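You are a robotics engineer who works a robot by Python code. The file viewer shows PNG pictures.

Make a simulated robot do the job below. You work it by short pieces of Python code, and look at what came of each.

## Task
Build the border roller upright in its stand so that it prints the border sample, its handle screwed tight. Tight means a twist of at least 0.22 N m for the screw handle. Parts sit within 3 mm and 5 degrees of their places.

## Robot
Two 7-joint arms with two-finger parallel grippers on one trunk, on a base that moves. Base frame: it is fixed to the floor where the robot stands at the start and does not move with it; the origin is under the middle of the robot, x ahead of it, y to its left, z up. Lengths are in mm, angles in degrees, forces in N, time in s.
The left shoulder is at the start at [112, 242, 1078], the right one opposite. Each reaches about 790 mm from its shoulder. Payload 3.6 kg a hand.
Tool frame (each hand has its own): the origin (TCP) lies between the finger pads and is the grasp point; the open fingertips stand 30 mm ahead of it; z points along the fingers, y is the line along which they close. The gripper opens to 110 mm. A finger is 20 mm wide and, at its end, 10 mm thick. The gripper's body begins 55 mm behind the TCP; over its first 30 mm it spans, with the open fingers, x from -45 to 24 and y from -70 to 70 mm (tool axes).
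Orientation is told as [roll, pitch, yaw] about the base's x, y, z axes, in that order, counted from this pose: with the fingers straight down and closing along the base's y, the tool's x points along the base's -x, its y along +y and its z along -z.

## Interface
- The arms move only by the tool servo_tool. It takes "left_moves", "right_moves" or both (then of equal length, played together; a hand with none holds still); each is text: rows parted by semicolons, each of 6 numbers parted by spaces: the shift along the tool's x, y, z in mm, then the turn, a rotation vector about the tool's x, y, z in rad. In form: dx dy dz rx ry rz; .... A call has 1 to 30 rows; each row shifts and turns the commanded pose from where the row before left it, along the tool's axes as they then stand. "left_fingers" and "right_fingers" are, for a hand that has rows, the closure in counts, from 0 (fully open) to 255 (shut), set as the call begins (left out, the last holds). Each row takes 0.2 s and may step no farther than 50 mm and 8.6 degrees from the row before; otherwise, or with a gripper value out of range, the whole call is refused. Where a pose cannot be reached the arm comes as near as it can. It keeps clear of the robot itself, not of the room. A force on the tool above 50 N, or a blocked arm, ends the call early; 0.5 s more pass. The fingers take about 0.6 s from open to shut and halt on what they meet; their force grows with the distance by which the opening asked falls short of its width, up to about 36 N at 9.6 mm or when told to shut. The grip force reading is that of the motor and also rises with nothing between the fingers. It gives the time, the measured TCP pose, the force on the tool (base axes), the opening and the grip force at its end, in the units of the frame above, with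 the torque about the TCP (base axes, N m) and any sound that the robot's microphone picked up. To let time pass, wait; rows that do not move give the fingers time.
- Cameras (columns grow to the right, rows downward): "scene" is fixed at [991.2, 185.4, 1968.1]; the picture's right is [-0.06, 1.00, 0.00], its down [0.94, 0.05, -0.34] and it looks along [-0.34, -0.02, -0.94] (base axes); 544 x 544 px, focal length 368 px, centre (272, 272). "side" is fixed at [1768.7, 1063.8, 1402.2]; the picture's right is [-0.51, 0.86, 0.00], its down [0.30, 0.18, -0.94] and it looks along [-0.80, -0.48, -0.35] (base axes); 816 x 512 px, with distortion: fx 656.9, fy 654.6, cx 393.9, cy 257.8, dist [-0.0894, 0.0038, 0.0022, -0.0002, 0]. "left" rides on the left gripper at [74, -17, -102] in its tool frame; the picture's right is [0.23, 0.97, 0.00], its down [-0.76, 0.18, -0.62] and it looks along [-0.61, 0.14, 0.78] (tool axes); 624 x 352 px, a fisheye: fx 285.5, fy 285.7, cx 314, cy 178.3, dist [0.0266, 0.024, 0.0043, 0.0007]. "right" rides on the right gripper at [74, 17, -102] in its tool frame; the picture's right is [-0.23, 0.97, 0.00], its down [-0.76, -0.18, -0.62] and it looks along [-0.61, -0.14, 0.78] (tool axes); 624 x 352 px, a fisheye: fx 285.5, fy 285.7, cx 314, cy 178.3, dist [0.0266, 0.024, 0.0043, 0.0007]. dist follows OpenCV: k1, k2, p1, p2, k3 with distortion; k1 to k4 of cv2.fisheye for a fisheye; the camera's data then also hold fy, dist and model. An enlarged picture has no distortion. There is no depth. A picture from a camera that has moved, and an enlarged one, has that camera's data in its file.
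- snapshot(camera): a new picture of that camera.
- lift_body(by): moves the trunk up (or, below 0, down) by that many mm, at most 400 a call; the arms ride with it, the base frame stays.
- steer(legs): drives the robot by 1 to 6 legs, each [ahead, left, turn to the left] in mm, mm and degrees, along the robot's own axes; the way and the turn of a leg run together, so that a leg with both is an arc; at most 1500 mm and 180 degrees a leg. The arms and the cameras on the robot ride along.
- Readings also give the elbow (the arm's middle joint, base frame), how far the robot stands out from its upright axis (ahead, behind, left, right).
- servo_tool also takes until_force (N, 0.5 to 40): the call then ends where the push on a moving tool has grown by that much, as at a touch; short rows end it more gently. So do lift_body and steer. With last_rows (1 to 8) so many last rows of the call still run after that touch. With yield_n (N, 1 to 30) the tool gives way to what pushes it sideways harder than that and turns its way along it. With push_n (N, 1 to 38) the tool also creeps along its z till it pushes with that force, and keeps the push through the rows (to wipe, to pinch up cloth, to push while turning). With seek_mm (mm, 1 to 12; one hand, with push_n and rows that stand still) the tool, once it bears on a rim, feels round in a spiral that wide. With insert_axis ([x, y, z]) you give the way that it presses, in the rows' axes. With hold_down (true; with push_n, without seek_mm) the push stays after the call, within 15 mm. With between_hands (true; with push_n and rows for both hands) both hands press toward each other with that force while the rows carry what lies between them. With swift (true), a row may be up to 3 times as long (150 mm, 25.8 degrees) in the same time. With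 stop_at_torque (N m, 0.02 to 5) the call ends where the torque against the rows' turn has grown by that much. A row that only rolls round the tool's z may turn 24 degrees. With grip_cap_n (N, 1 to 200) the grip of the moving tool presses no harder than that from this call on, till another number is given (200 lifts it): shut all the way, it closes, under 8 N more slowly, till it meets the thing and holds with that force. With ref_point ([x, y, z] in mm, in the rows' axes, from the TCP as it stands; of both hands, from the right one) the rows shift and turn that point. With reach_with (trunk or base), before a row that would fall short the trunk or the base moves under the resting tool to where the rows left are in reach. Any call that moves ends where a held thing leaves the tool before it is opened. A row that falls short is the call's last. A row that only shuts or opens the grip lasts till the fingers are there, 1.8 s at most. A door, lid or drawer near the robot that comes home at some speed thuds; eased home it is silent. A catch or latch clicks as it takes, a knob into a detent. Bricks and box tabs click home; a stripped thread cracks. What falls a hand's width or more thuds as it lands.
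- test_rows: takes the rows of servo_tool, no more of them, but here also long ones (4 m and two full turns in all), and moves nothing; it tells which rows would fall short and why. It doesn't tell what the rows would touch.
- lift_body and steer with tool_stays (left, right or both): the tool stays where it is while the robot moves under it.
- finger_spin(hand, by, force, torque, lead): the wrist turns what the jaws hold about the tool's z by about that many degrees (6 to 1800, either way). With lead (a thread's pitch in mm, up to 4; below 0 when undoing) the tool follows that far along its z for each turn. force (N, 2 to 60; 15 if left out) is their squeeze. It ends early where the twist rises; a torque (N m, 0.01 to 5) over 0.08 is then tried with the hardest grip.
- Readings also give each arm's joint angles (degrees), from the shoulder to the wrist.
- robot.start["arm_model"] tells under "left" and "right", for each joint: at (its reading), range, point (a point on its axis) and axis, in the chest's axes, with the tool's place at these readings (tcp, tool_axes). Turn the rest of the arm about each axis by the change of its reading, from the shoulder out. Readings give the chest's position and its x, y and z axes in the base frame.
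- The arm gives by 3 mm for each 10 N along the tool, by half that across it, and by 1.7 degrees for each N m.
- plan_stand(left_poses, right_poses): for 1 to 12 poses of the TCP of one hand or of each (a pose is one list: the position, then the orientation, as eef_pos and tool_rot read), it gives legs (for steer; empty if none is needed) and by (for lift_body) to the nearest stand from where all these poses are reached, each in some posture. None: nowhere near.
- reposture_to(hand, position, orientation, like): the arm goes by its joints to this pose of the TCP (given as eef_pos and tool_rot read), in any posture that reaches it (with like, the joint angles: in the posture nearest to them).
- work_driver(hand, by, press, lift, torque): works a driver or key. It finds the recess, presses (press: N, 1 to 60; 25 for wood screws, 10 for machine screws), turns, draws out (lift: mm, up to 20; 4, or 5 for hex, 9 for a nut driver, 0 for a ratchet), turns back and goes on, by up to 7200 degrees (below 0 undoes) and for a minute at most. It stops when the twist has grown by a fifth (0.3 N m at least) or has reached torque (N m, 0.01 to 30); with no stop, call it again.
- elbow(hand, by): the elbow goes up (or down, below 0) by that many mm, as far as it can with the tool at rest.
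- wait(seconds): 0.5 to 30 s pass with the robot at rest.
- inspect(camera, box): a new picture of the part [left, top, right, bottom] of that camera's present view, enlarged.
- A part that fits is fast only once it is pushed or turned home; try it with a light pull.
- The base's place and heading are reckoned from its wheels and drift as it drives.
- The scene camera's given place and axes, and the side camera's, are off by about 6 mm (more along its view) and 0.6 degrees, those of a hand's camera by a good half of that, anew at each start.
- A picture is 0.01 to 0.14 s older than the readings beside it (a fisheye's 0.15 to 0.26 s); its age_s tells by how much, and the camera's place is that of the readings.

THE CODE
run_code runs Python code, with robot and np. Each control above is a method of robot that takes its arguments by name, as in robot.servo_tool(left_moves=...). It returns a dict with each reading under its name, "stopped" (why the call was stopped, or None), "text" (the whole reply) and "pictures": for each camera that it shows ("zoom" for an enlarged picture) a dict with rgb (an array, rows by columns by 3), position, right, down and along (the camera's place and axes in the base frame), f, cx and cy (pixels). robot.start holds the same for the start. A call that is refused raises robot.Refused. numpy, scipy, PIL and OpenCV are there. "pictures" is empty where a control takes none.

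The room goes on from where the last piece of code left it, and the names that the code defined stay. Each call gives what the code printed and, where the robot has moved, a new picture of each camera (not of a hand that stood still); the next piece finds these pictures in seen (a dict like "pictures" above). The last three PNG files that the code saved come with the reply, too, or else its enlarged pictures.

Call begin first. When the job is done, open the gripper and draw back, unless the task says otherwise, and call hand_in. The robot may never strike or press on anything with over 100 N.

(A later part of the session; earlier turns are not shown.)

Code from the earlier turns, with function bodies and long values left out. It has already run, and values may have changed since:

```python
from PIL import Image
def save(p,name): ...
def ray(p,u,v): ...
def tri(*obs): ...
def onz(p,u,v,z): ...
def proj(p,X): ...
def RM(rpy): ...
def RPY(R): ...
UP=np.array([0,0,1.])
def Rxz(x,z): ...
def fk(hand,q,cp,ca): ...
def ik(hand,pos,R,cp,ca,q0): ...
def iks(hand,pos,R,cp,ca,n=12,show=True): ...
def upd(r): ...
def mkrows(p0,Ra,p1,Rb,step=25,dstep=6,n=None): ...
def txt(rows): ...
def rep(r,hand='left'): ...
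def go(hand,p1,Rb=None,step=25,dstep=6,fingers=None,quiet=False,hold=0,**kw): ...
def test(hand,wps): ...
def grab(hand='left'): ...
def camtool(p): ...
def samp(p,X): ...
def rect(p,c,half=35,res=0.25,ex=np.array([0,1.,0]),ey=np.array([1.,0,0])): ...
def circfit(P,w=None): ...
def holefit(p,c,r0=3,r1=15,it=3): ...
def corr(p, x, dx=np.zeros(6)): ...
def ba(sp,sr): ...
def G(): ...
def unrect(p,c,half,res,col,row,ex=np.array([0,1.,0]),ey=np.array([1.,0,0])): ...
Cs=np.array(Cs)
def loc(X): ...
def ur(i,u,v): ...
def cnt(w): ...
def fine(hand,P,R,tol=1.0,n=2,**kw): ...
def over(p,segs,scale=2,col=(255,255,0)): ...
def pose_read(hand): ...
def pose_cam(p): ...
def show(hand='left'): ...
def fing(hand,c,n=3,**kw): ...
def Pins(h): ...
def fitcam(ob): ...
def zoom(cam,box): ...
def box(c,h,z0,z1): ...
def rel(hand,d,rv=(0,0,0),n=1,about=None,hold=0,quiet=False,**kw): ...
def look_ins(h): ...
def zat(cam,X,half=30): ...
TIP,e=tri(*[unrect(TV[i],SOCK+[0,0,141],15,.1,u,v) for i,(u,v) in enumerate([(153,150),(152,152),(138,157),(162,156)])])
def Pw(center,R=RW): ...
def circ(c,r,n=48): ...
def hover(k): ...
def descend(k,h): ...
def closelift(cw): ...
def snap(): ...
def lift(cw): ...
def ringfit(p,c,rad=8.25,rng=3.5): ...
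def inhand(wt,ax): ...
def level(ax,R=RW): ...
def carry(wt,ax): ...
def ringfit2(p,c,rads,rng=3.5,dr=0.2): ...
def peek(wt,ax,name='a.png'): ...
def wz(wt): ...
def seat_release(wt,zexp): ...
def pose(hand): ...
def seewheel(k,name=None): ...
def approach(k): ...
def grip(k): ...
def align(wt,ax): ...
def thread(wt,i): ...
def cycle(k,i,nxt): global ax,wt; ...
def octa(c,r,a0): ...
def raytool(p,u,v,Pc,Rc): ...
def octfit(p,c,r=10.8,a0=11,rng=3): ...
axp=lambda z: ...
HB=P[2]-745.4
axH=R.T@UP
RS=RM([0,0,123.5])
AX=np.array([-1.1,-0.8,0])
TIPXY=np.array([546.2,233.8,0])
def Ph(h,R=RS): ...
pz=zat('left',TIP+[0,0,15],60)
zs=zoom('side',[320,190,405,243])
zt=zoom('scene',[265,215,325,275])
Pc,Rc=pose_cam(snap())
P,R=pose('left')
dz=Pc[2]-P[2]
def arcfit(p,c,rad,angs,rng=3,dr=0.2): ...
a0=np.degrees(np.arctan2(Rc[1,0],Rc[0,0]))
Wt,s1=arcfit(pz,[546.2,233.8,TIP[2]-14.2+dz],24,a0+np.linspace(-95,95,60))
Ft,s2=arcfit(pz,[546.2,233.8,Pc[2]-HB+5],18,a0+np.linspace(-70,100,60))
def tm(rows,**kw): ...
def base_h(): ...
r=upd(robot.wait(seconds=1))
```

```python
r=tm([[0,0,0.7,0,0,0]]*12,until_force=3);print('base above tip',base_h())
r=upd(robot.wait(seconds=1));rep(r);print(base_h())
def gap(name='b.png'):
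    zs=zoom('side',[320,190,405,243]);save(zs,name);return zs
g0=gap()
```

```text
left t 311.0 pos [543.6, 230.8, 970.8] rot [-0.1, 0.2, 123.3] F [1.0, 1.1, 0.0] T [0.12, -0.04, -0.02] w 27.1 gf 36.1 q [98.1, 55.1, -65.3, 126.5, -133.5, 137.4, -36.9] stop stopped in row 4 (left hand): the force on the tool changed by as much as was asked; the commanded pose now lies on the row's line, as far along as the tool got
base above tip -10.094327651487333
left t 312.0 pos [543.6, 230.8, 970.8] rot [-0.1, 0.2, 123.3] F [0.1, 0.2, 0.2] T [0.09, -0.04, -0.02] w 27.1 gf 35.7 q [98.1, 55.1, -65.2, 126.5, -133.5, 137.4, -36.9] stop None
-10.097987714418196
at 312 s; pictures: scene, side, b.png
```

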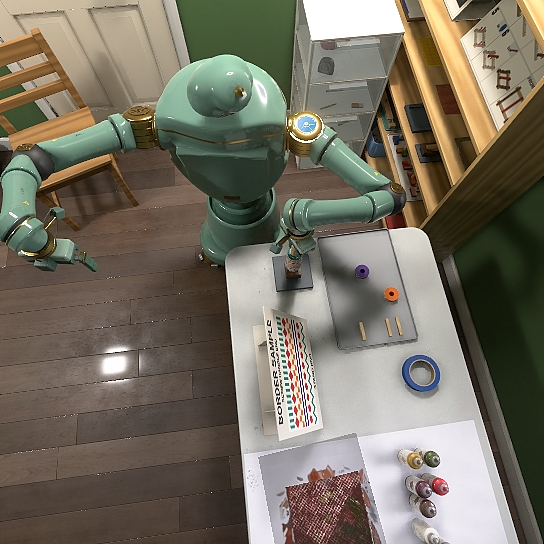

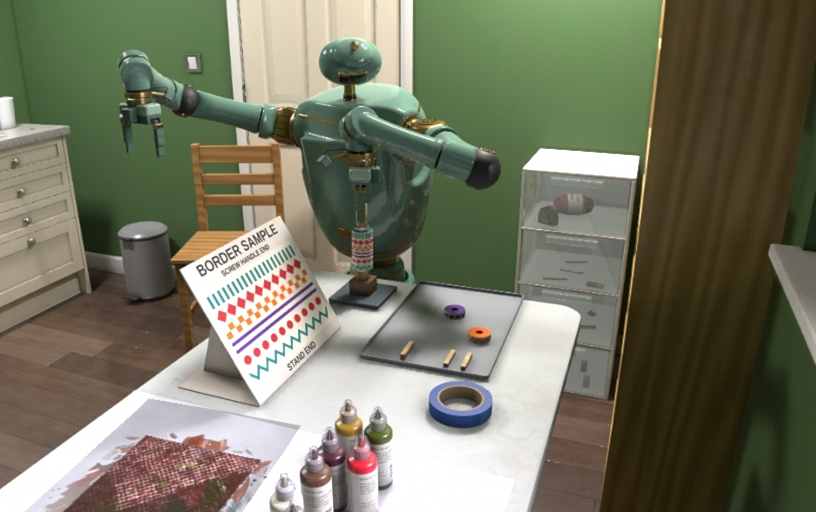

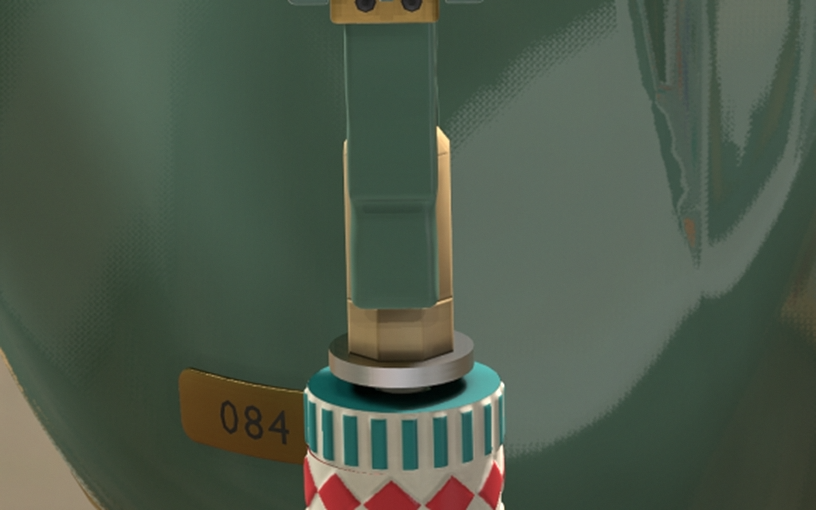

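```python
def turn(deg,per=10,**kw):
    n=int(np.ceil(abs(deg)/per));return tm([[0,0,0,0,0,np.radians(deg/n)]]*n,**kw)
r=turn(90,9,push_n=4,stop_at_torque=0.12);print(base_h())
r=upd(robot.wait(seconds=1));rep(r);print(base_h())
g1=gap()
```

```text
left t 314.5 pos [543.7, 231.2, 970.5] rot [0.3, 0.2, 33.5] F [-1.8, 0.9, 3.9] T [0.06, 0.05, 0.03] w 27.1 gf 36.1 q [110.4, 57.1, -79.9, 126.1, -122.1, 124.8, -120.1] stop None
-10.167063539512696
left t 315.5 pos [543.7, 231.3, 970.5] rot [0.2, 0.1, 33.4] F [-0.8, 1.2, 3.8] T [0.04, 0.05, 0.01] w 27.1 gf 35.6 q [110.4, 57.1, -79.9, 126.1, -122.0, 124.8, -120.1] stop None
-10.176181863380748
at 316 s; pictures: scene, left, side, b.png
```

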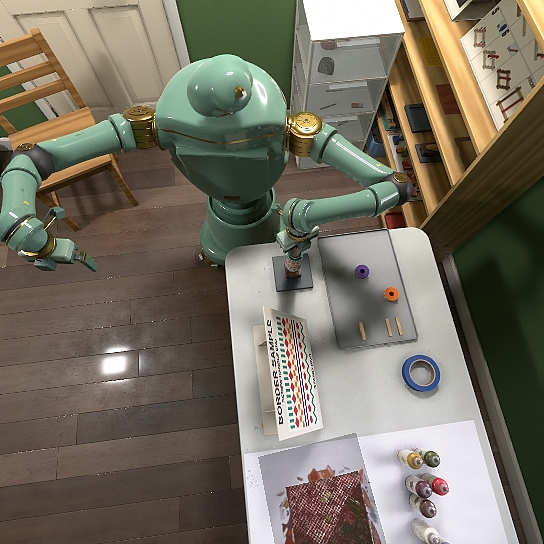

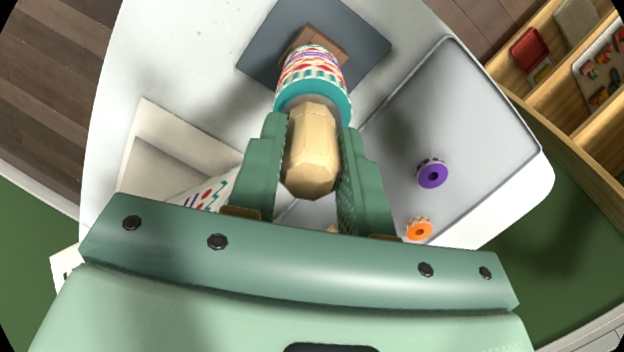

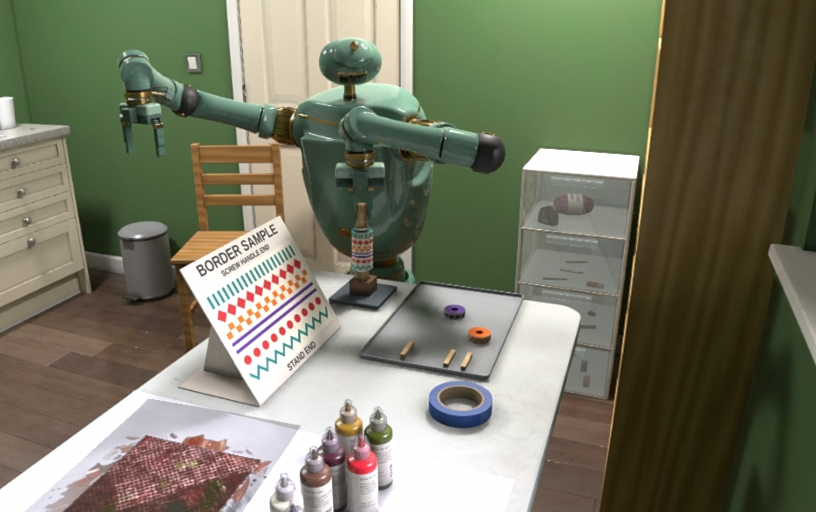

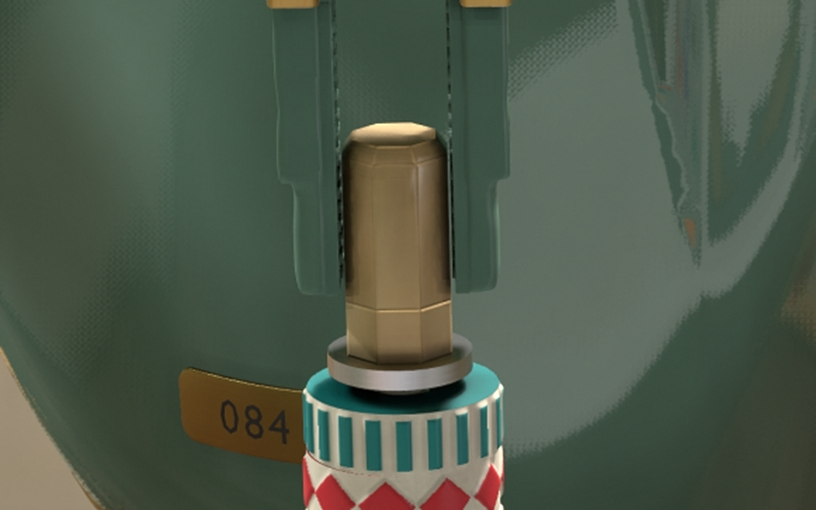

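```python
def flange_y(zs):
    g=zs['rgb'][370:425,385:415].astype(float)[...,0].mean(1);d=g[:-2]-g[2:];i=d.argmax();w=np.clip(d[i-2:i+3],0,None)
    return 371+i+(w@np.arange(-2,3))/w.sum()
print(flange_y(g0),flange_y(g1))
def regrip(back=180):
    fing('left',cnt(40),3)
    P,R=pose('left');yaw=RPY(R)[2]
    n=int(np.ceil(back/20));r=upd(robot.servo_tool(left_moves=txt([np.array([0,0,0,0,0,-np.radians(back/n)])]*n+[np.zeros(6)]*2)))
    if r['stopped']: rep(r);return False
    fing('left',cnt(30),2);r=fing('left',255,4);return True
for i in range(2):
    if not regrip(): break
    r=turn(180,10,push_n=3,stop_at_torque=0.12)
    g=gap();print('flange px',flange_y(g),base_h())
    if r['stopped']: break
```

```text
387.4050401238913 390.21581751126894
left t 316.9 pos [545.1, 232.2, 970.3] rot [0.3, 0.3, 33.2] F [0.7, 0.1, -0.2] T [0.01, -0.01, -0.01] w 40.3 gf 0.0 q [110.4, 57.1, -80.0, 126.0, -122.0, 124.8, -120.2] stop None
left t 320.0 pos [544.0, 231.0, 969.7] rot [0.1, -0.2, -146.4] F [0.2, -0.4, -0.2] T [0.03, 0.02, -0.01] w 30.1 gf 0.4 q [96.4, 54.7, -63.5, 126.4, -135.1, 139.1, 52.3] stop None
left t 321.2 pos [544.3, 231.1, 969.8] rot [-0.1, -0.3, -146.3] F [-0.9, 0.7, 1.6] T [0.05, 0.08, 0.01] w 26.9 gf 36.3 q [96.5, 54.7, -63.7, 126.2, -135.1, 139.2, 52.1] stop None
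left t 325.4 pos [544.3, 232.3, 967.9] rot [0.2, 0.0, 33.2] F [0.8, 2.3, 4.5] T [0.14, -0.02, 0.02] w 26.9 gf 35.9 q [117.8, 57.6, -88.8, 126.3, -116.8, 118.0, -117.1] stop None
flange px 390.4084380610413 -12.880582759611002
left t 326.9 pos [544.2, 232.5, 967.4] rot [0.2, 0.1, 33.1] F [0.0, 0.5, 0.0] T [-0.06, 0.0, -0.02] w 40.1 gf 0.0 q [117.8, 57.7, -88.8, 126.4, -116.7, 118.0, -117.4] stop None
left t 330.0 pos [545.0, 230.2, 968.2] rot [0.2, 0.0, -146.3] F [0.1, 0.1, -0.6] T [0.01, 0.0, 0.07] w 30.1 gf 0.4 q [97.9, 55.2, -65.7, 126.5, -133.4, 136.6, 53.9] stop None
left t 331.2 pos [544.5, 230.2, 967.9] rot [0.0, 0.0, -146.5] F [0.1, 0.8, 0.2] T [0.05, 0.06, -0.01] w 27.0 gf 36.2 q [98.0, 55.1, -65.8, 126.5, -133.4, 136.7, 53.8] stop None
left t 335.2 pos [545.4, 232.4, 965.7] rot [0.1, 0.1, 33.5] F [-0.4, 2.4, 0.2] T [0.22, 0.06, 0.06] w 26.8 gf 36.4 q [118.4, 57.6, -89.9, 126.3, -116.3, 117.0, -116.3] stop None
flange px 393.70204684532604 -15.00893933641521
at 335 s; pictures: scene, left, side, b.png
```

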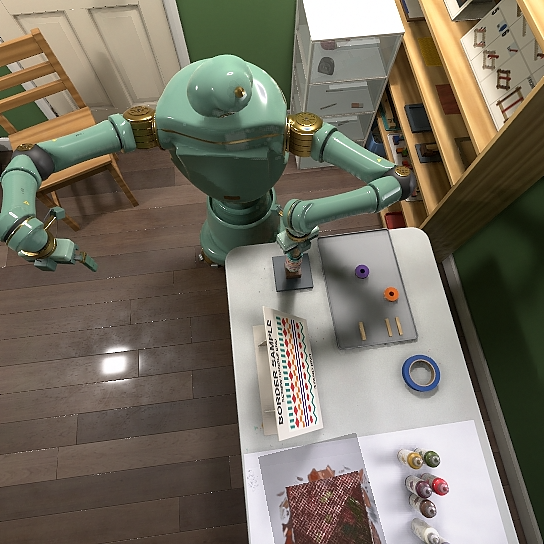

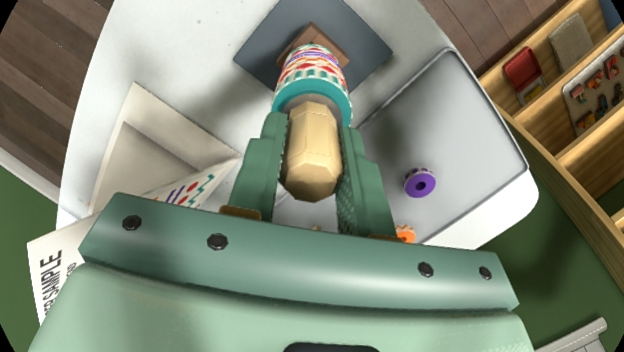

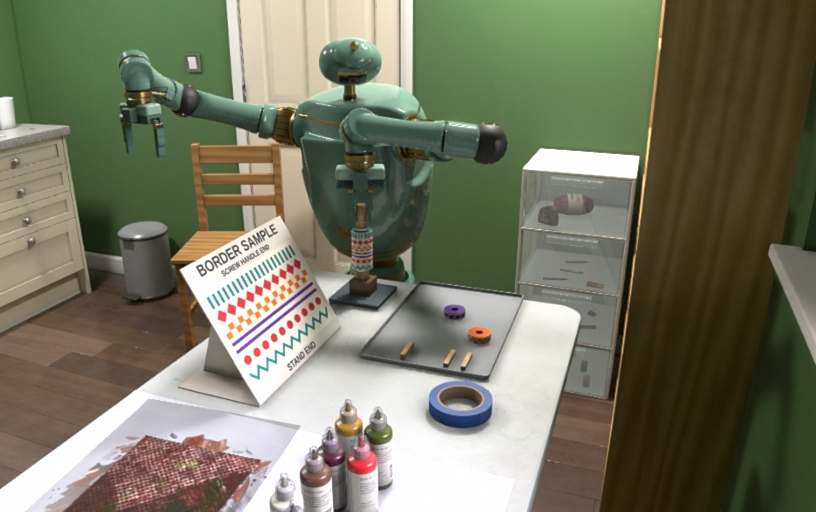

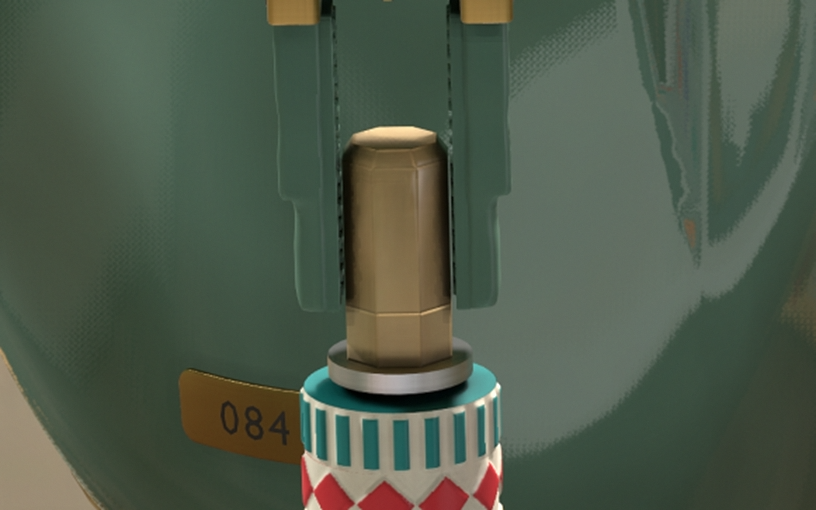

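```python
def regrip(back=180,d=(0,0,0)):
    fing('left',cnt(40),3)
    P,R=pose('left');n=int(np.ceil(back/20))
    rows=[np.r_[R.T@np.array(d,float),0,0,0]]+[np.array([0,0,0,0,0,-np.radians(back/n)])]*n+[np.zeros(6)]*2
    r=upd(robot.servo_tool(left_moves=txt(rows)))
    if r['stopped']: rep(r);return False
    r=upd(robot.servo_tool(left_moves=txt([np.zeros(6)]*2),left_fingers=cnt(30)));r=fing('left',255,4);return True
for i in range(3):
    if not regrip(180,[0.6,1.0,3] if i==0 else [0,0,1.2]): break
    r=turn(180,8,push_n=2,stop_at_torque=0.12)
    g=gap();print('flange px',flange_y(g),base_h())
    if r['stopped']: break
```

```text
left t 336.2 pos [545.9, 231.4, 966.4] rot [-0.3, -0.1, 33.3] F [0.2, -0.4, 1.1] T [0.03, -0.02, -0.01] w 40.0 gf 0.1 q [118.1, 57.7, -89.7, 126.6, -116.4, 116.5, -116.2] stop None
left t 340.7 pos [544.9, 233.9, 967.5] rot [0.2, 0.0, -146.8] F [0.0, -0.1, 0.2] T [0.03, -0.01, -0.02] w 26.6 gf 36.1 q [99.1, 55.6, -66.9, 126.3, -132.0, 135.4, 53.9] stop None
left t 345.8 pos [545.1, 232.8, 968.3] rot [0.2, -0.1, 33.6] F [-0.9, -0.5, 1.2] T [0.03, 0.06, 0.01] w 26.6 gf 35.9 q [119.2, 57.7, -90.6, 126.3, -115.8, 116.7, -116.5] stop None
flange px 397.8292193220739 -13.447443606271804
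left t 346.8 pos [544.2, 233.0, 967.9] rot [0.2, 0.0, 33.6] F [-0.6, 0.2, -0.7] T [-0.01, 0.03, 0.0] w 40.1 gf 0.0 q [119.1, 57.6, -90.6, 126.2, -115.9, 116.7, -116.5] stop None
left t 351.6 pos [545.4, 232.4, 968.6] rot [0.2, 0.0, -146.4] F [0.4, 0.7, 0.8] T [0.02, -0.02, 0.01] w 26.8 gf 36.3 q [99.8, 55.8, -67.8, 126.4, -131.5, 134.6, 54.6] stop None
left t 356.7 pos [544.8, 232.1, 967.7] rot [0.0, 0.3, 32.8] F [-0.8, 0.8, 1.6] T [0.2, 0.05, 0.03] w 26.8 gf 36.2 q [119.5, 57.7, -91.0, 126.1, -115.4, 116.2, -117.0] stop None
flange px 400.73094041636756 -13.564326182964464
left t 357.7 pos [546.1, 232.4, 967.5] rot [-0.1, -0.1, 33.4] F [-0.4, -0.2, -0.1] T [-0.03, 0.02, 0.0] w 40.0 gf 0.1 q [119.4, 57.6, -90.9, 126.4, -115.7, 116.0, -116.0] stop None
left t 362.3 pos [546.2, 231.9, 967.6] rot [0.1, -0.1, -146.8] F [-1.3, -0.1, 0.0] T [0.02, -0.03, 0.0] w 26.8 gf 36.2 q [100.3, 55.8, -68.4, 126.1, -130.9, 134.2, 54.4] stop None
left t 367.3 pos [544.8, 232.4, 967.6] rot [0.2, 0.0, 33.1] F [-1.0, -0.1, 2.3] T [-0.02, 0.23, 0.04] w 26.8 gf 36.2 q [119.7, 57.6, -91.3, 126.2, -115.4, 116.1, -116.6] stop None
flange px 403.5061311533677 -13.420425314091517
at 367 s; pictures: scene, side, b.png
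```

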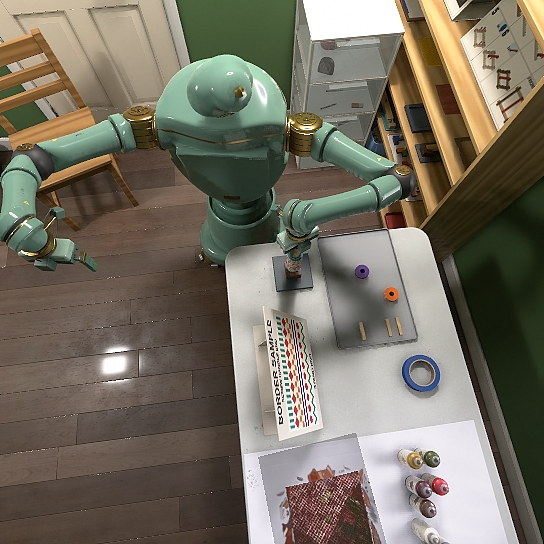

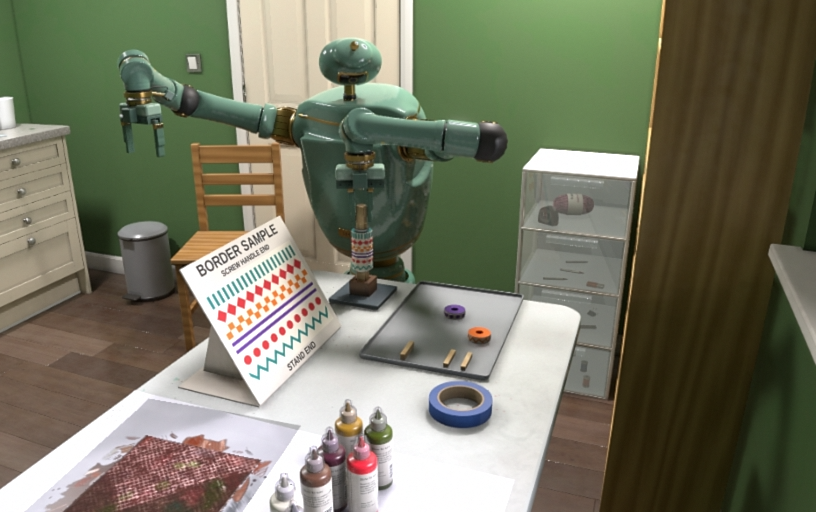

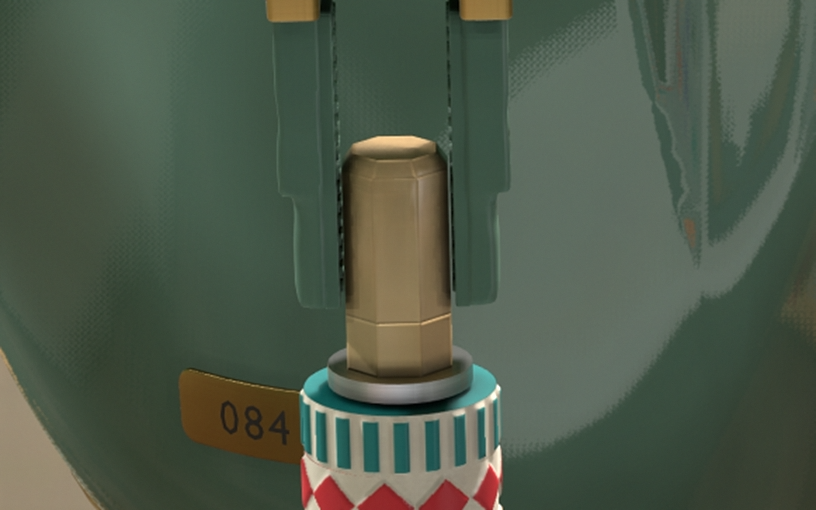

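```python
done=False
for i in range(3):
    if not regrip(180,[0.3,0.2,0.6] if i==0 else [0,0,0.6]): break
    for j in range(2):
        r=turn(90,3.5,push_n=2,stop_at_torque=0.1)
        if r['stopped']: done=True;break
    g=gap();print('flange px',flange_y(g),base_h())
    if done: break
r=upd(robot.wait(seconds=1.5));rep(r)
```

```text
left t 368.4 pos [545.7, 232.2, 966.8] rot [-0.2, -0.2, 33.1] F [0.5, -0.2, -1.0] T [0.02, 0.0, 0.0] w 40.0 gf 0.0 q [119.5, 57.8, -91.2, 126.4, -115.6, 115.7, -116.4] stop None
left t 373.1 pos [545.0, 232.9, 965.9] rot [0.0, -0.2, -147.1] F [0.1, 0.8, -0.4] T [-0.04, -0.01, 0.02] w 26.9 gf 36.0 q [100.4, 55.8, -68.8, 126.2, -130.8, 133.8, 54.5] stop None
left t 378.7 pos [544.7, 233.3, 965.6] rot [0.3, 0.1, 123.1] F [-1.1, -1.6, 1.4] T [-0.16, 0.2, 0.04] w 26.9 gf 35.7 q [111.1, 57.6, -81.4, 126.2, -121.2, 122.9, -29.8] stop None
left t 384.4 pos [545.2, 234.0, 966.7] rot [0.2, 0.3, 33.3] F [-1.8, -0.5, 1.8] T [-0.07, 0.28, 0.05] w 26.9 gf 36.2 q [119.6, 57.7, -91.4, 126.0, -115.3, 115.9, -116.6] stop None
flange px 406.1264055835595 -14.523478264761138
left t 385.4 pos [545.3, 233.8, 966.2] rot [-0.2, -0.3, 33.3] F [0.1, 0.4, -0.3] T [-0.02, 0.0, -0.02] w 39.9 gf 0.1 q [119.5, 57.8, -91.3, 126.5, -115.7, 115.7, -116.1] stop None
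left t 389.9 pos [546.6, 233.5, 965.8] rot [0.3, 0.1, -146.8] F [0.1, 0.6, -0.6] T [0.05, -0.02, -0.01] w 26.9 gf 36.1 q [100.1, 56.2, -68.7, 126.5, -130.8, 133.3, 54.9] stop None
left t 395.5 pos [546.6, 232.6, 964.8] rot [0.3, 0.2, 123.6] F [-0.4, -1.0, 3.4] T [-0.1, 0.07, 0.01] w 26.9 gf 35.7 q [110.7, 57.7, -81.3, 126.2, -121.3, 122.7, -29.4] stop None
left t 401.1 pos [546.3, 232.2, 964.6] rot [0.2, 0.2, 33.3] F [-1.5, 0.2, 2.0] T [-0.01, 0.31, 0.0] w 26.9 gf 35.8 q [119.3, 57.7, -91.3, 126.1, -115.4, 115.9, -116.4] stop None
flange px 409.0228220858896 -15.833111039451637
left t 402.1 pos [546.0, 232.4, 964.7] rot [0.0, -0.1, 33.4] F [-0.6, 0.2, -0.7] T [-0.01, 0.01, -0.01] w 39.9 gf 0.0 q [119.3, 57.8, -91.2, 126.4, -115.7, 115.6, -116.1] stop None
left t 406.9 pos [547.9, 234.0, 964.6] rot [0.4, -0.1, -146.7] F [0.0, 0.1, 0.0] T [0.01, 0.03, 0.03] w 26.7 gf 35.8 q [99.8, 56.2, -68.5, 126.2, -130.9, 133.3, 54.8] stop None
left t 411.0 pos [547.3, 233.4, 964.6] rot [0.3, 0.1, -174.8] F [0.2, 0.1, 0.5] T [-0.04, -0.09, -0.03] w 26.7 gf 36.0 q [103.4, 56.9, -72.7, 126.5, -127.5, 129.4, 29.1] stop stopped in row 9 (left hand): the torque grew by the amount asked; the commanded pose is now the measured one
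flange px 406.45650459921154 -16.8638156582266
left t 412.5 pos [547.4, 233.5, 964.5] rot [0.3, 0.1, -174.8] F [0.0, -0.2, 0.1] T [-0.01, -0.02, -0.01] w 26.7 gf 35.9 q [103.4, 56.9, -72.8, 126.4, -127.5, 129.4, 29.1] stop None
at 412 s; pictures: scene, left, side, b.png
```

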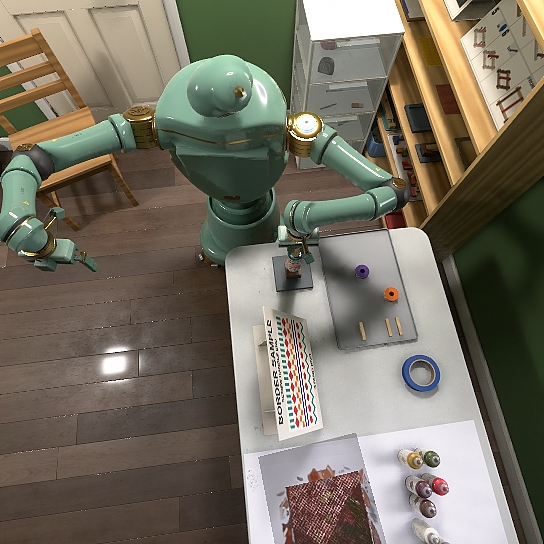

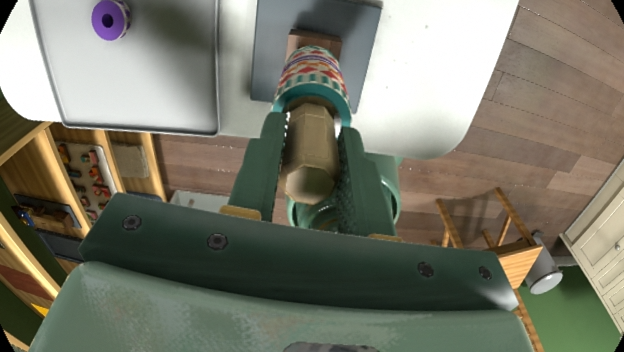

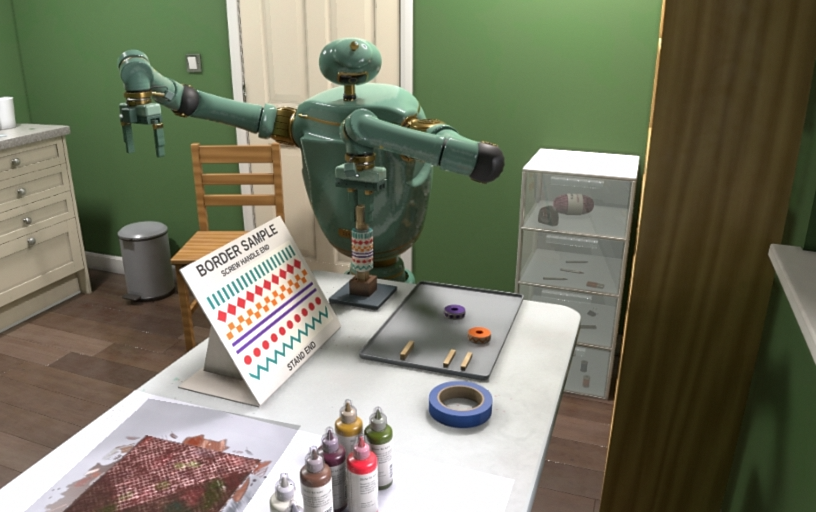

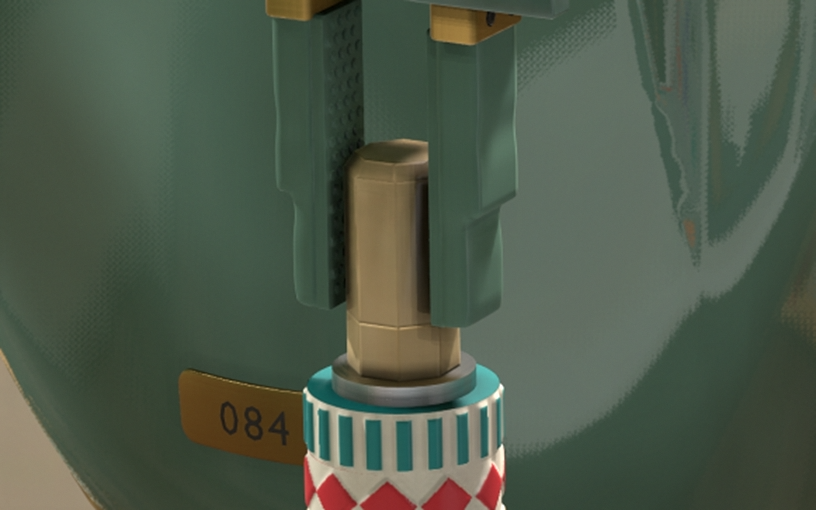

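```python
def stepturn(deg,hold=4):
    r=upd(robot.servo_tool(left_moves=txt([np.array([0,0,0,0,0,np.radians(deg)])]+[np.zeros(6)]*hold)))
    extra=[l for l in r['text'].split('\n') if 'sound' in l.lower() or 'crack' in l.lower()]
    print('yaw',r['left_tool_rot'][2],'T',r['left_ft_torque'],'F',r['left_ft_force'],'w',r['left_width'],r['stopped'],extra);return r
for i in range(14):
    r=stepturn(1.0)
    if r['left_ft_torque'][2]>0.17 or r['stopped']: break
g=gap();print(flange_y(g))
```

```text
yaw -175.5 T [0.01, -0.06, 0.03] F [-0.2, -0.2, -0.3] w 26.7 None []
yaw -176.3 T [0.01, -0.01, 0.09] F [1.0, -0.6, 0.1] w 26.7 None []
yaw -177.4 T [0.02, -0.06, 0.07] F [0.7, 0.5, 0.1] w 26.7 None []
yaw -178.2 T [0.02, 0.08, 0.11] F [-0.1, 0.5, -0.5] w 26.7 None []
yaw -179.6 T [0.0, -0.06, 0.08] F [-0.2, -0.5, -0.1] w 26.7 None []
yaw 179.5 T [0.02, 0.08, 0.09] F [-1.0, -1.1, 0.4] w 26.7 None []
yaw 178.5 T [0.02, 0.04, 0.05] F [-0.6, 0.5, -0.5] w 26.7 None []
yaw 177.7 T [0.01, -0.03, 0.07] F [1.5, -0.1, 1.0] w 26.7 None []
yaw 176.5 T [0.02, -0.05, 0.11] F [0.9, 0.1, 3.0] w 26.7 None []
yaw 175.7 T [-0.01, -0.02, 0.08] F [0.7, -0.5, 1.8] w 26.7 None []
yaw 174.7 T [-0.01, 0.07, 0.1] F [-0.9, -0.5, 2.5] w 26.7 None []
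yaw 173.4 T [0.01, -0.05, 0.08] F [1.1, 0.4, 1.9] w 26.7 None []
yaw 172.6 T [0.01, -0.02, 0.08] F [0.7, 0.1, 2.4] w 26.7 None []
yaw 171.5 T [0.01, 0.0, 0.09] F [0.4, -1.1, 1.4] w 26.7 None []
407.08623336745137
at 428 s; pictures: scene, left, side, b.png
```

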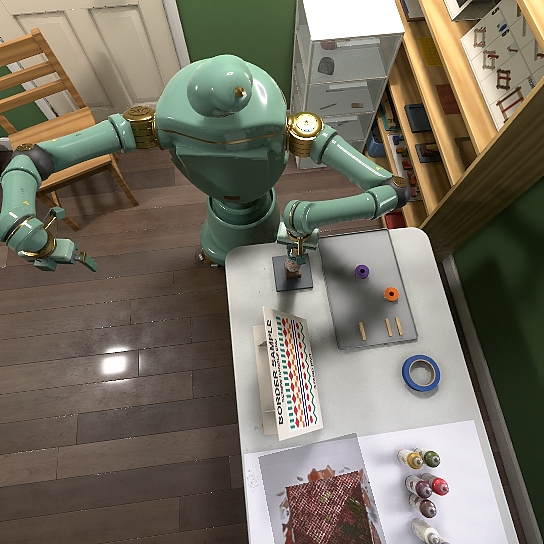

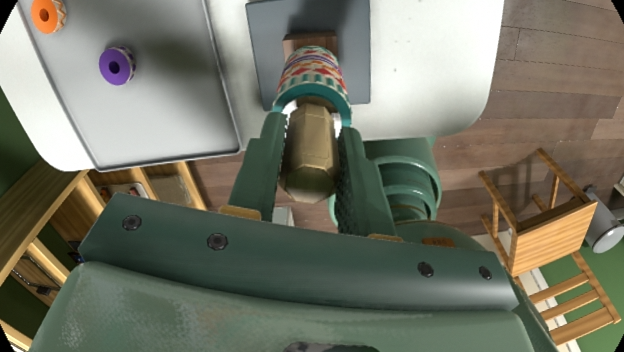

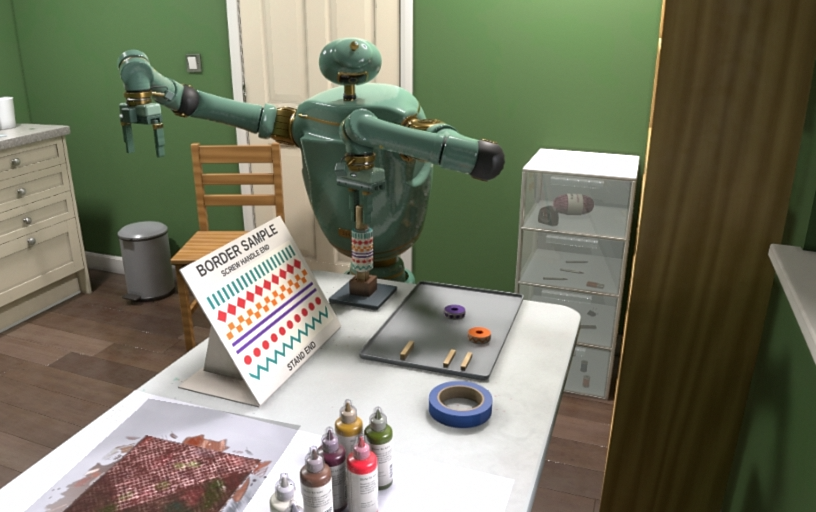

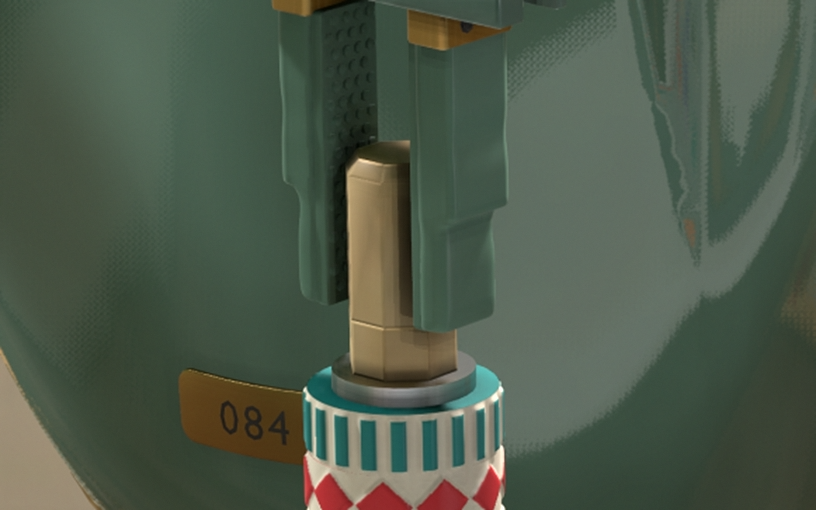

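```python
def standview():
    zs=zoom('side',[300,225,436,310]);zt=zoom('scene',[250,225,340,315])
    Image.fromarray(over(zs,[list(Cs)+[Cs[0]]],1)).save('a.png');Image.fromarray(over(zt,[list(Cs)+[Cs[0]]],1)).save('c.png')
standview()
```

```text
at 428 s; pictures: a.png, c.png
```

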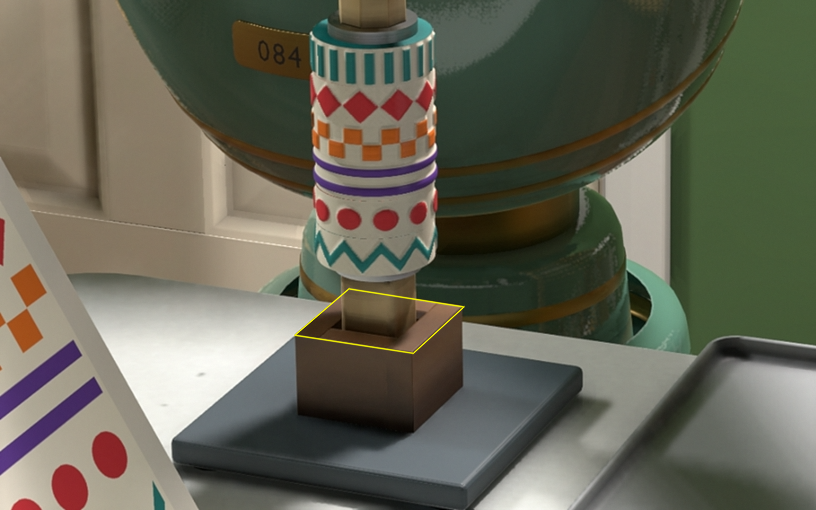

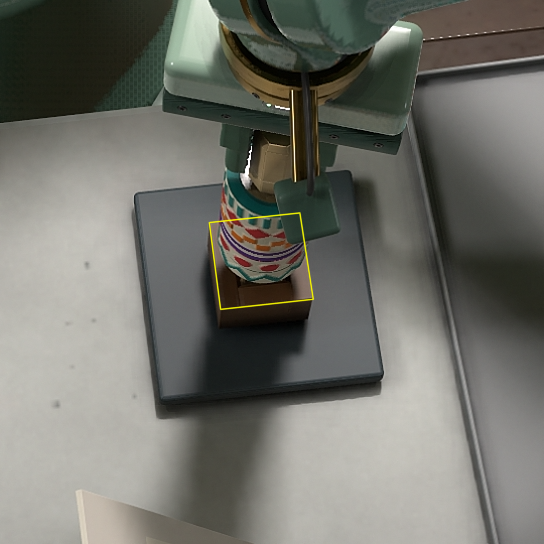

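```python
log=[]
for i in range(15):
    r=stepturn(3.0,3);log.append((r['left_tool_rot'][2],r['left_ft_torque'][2]))
    if r['left_ft_torque'][2]>0.22 or r['stopped'] or r['left_width']>27.6: break
g=gap();print(flange_y(g))
```

```text
yaw 168.7 T [0.05, -0.05, 0.09] F [0.4, 0.0, 1.3] w 26.7 None []
yaw 165.9 T [-0.09, 0.03, 0.13] F [-0.9, -1.7, 0.8] w 26.7 None []
yaw 162.6 T [0.01, -0.09, 0.13] F [0.7, -1.0, 1.7] w 26.7 None []
yaw 159.6 T [0.05, -0.03, 0.12] F [0.5, 0.2, 1.6] w 26.7 None []
yaw 156.7 T [0.01, 0.03, 0.13] F [-0.9, -0.6, 1.3] w 26.7 None []
yaw 153.7 T [0.04, -0.09, 0.12] F [0.5, -0.3, 0.8] w 26.7 None []
yaw 150.6 T [0.04, -0.03, 0.11] F [0.7, -1.2, 1.7] w 26.7 None []
yaw 147.8 T [-0.09, -0.11, 0.1] F [1.2, -1.4, -0.7] w 26.7 None []
yaw 144.8 T [0.04, 0.08, 0.15] F [0.4, 0.2, 0.2] w 26.7 None []
yaw 141.8 T [0.04, 0.05, 0.16] F [-0.7, -0.8, 0.8] w 26.7 None []
yaw 138.9 T [-0.01, -0.02, 0.14] F [0.2, -0.6, 0.0] w 26.7 None []
yaw 135.7 T [0.02, 0.03, 0.17] F [-0.8, -0.6, 0.9] w 26.7 None []
yaw 132.8 T [0.01, 0.04, 0.18] F [0.0, -1.8, 1.7] w 26.7 None []
yaw 129.9 T [0.0, 0.21, 0.16] F [-0.7, -0.7, 0.7] w 26.7 None []
yaw 126.9 T [0.03, 0.16, 0.17] F [-0.3, -1.9, 0.5] w 26.7 None []
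407.95207462206497
at 441 s; pictures: scene, left, side, b.png
```

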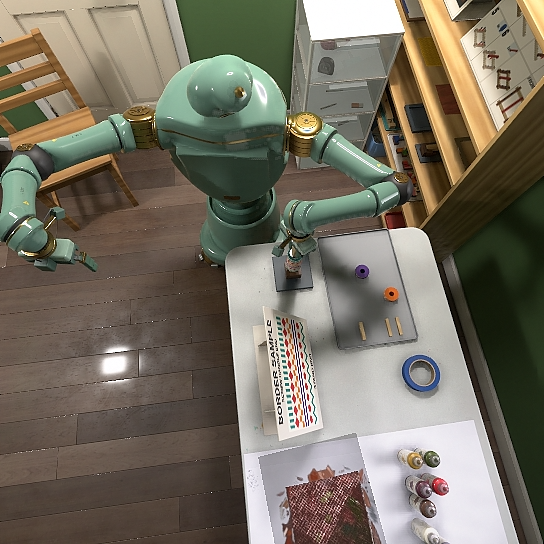

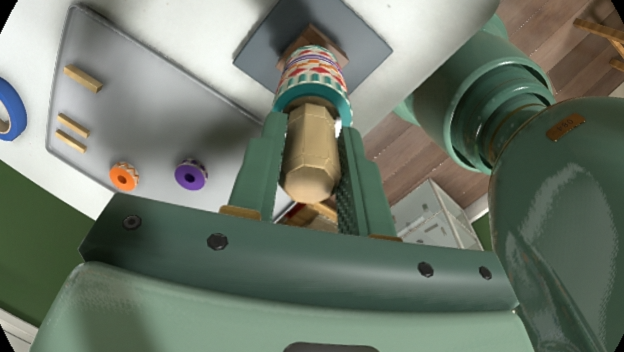

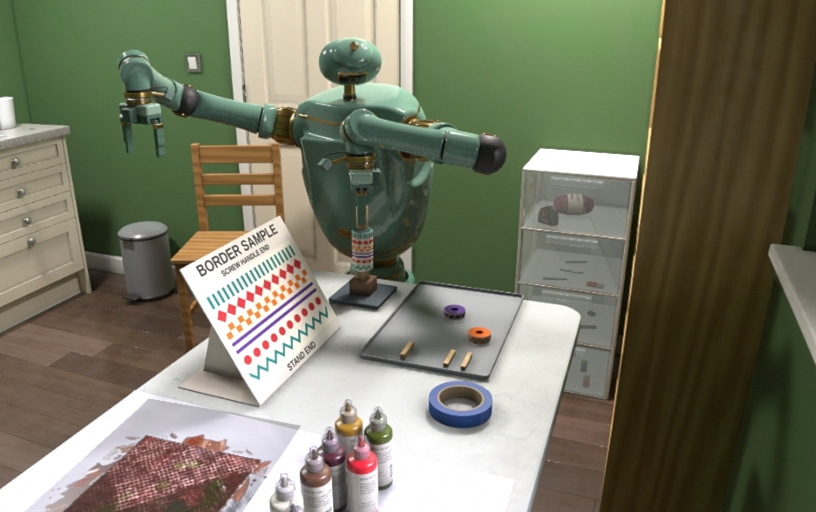

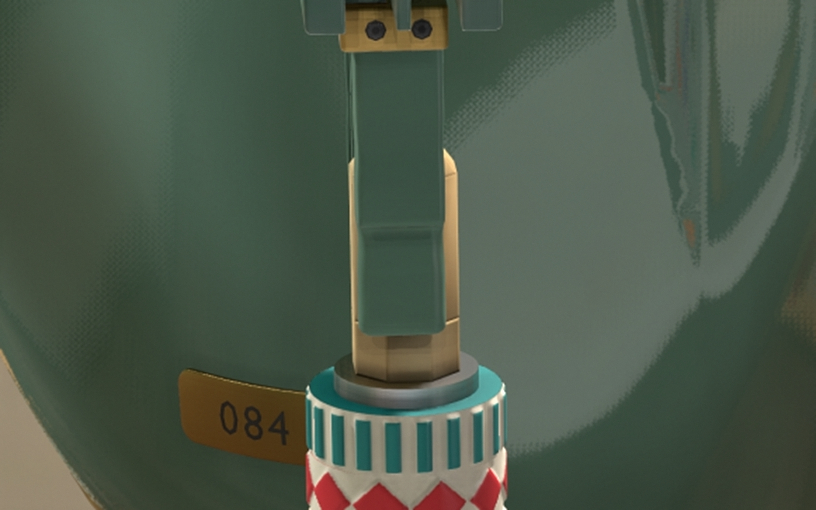

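```python
for i in range(22):
    r=stepturn(4.0,3);log.append((r['left_tool_rot'][2],r['left_ft_torque'][2]))
    m=np.mean([t for _,t in log[-3:]])
    if m>0.285 or r['left_ft_torque'][2]>0.34 or r['stopped'] or r['left_width']>27.6: break
r=upd(robot.wait(seconds=2));rep(r)
g=gap();print(flange_y(g));standview()
```

```text
yaw 122.7 T [0.04, 0.18, 0.21] F [-1.0, -0.7, 0.0] w 26.7 None []
yaw 119.0 T [-0.13, 0.07, 0.15] F [0.0, -2.4, -0.1] w 26.7 None []
yaw 114.7 T [0.04, 0.23, 0.21] F [-2.2, -1.3, 1.7] w 26.7 None []
yaw 110.9 T [-0.09, 0.29, 0.21] F [-2.1, -1.8, 0.5] w 26.7 None []
yaw 106.7 T [0.03, 0.29, 0.19] F [-2.1, -1.7, 0.8] w 26.7 None []
yaw 103.0 T [-0.01, 0.28, 0.19] F [-2.0, -2.1, 0.2] w 26.7 None []
yaw 98.9 T [0.0, 0.25, 0.21] F [-0.9, -1.7, 0.3] w 26.7 None []
yaw 95.1 T [0.04, 0.25, 0.25] F [-2.3, -1.1, -0.2] w 26.7 None []
yaw 90.9 T [-0.02, 0.27, 0.23] F [-1.6, -0.9, -0.5] w 26.7 None []
yaw 87.0 T [0.03, 0.24, 0.27] F [-2.5, -0.2, 0.7] w 26.7 None []
yaw 82.8 T [-0.03, 0.24, 0.26] F [-1.2, -1.3, -0.4] w 26.7 None []
yaw 79.1 T [-0.09, 0.36, 0.26] F [-2.6, -1.4, -0.6] w 26.7 None []
yaw 75.0 T [0.04, 0.23, 0.29] F [-2.7, -0.6, 0.0] w 26.7 None []
yaw 71.0 T [0.0, 0.28, 0.25] F [-1.7, -0.5, -0.1] w 26.7 None []
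yaw 67.0 T [-0.02, 0.21, 0.27] F [-2.5, -1.2, 0.5] w 26.7 None []
yaw 62.8 T [0.0, 0.23, 0.26] F [-2.4, -0.2, 0.0] w 26.7 None []
yaw 58.8 T [0.05, 0.09, 0.26] F [-2.1, -0.2, -0.2] w 26.7 None []
yaw 55.0 T [0.03, 0.12, 0.2] F [-2.3, 0.8, -0.1] w 26.7 None []
yaw 50.8 T [0.01, 0.18, 0.23] F [-1.9, 0.6, 1.0] w 26.7 None []
yaw 47.0 T [0.01, 0.17, 0.24] F [-0.3, 0.5, 1.4] w 26.7 None []
yaw 42.9 T [0.0, 0.02, 0.27] F [-1.1, 1.0, 1.4] w 26.7 None []
yaw 38.8 T [0.0, 0.17, 0.22] F [-1.8, -0.3, 0.2] w 26.7 None []
left t 463.2 pos [545.9, 233.2, 965.0] rot [0.1, 0.1, 38.5] F [-1.1, 0.1, -0.3] T [0.04, 0.17, 0.08] w 26.7 gf 35.9 q [118.7, 58.0, -90.6, 126.3, -116.1, 116.1, -111.4] stop None
408.83130180399803
at 463 s; pictures: scene, left, side, b.png, a.png, c.png
```

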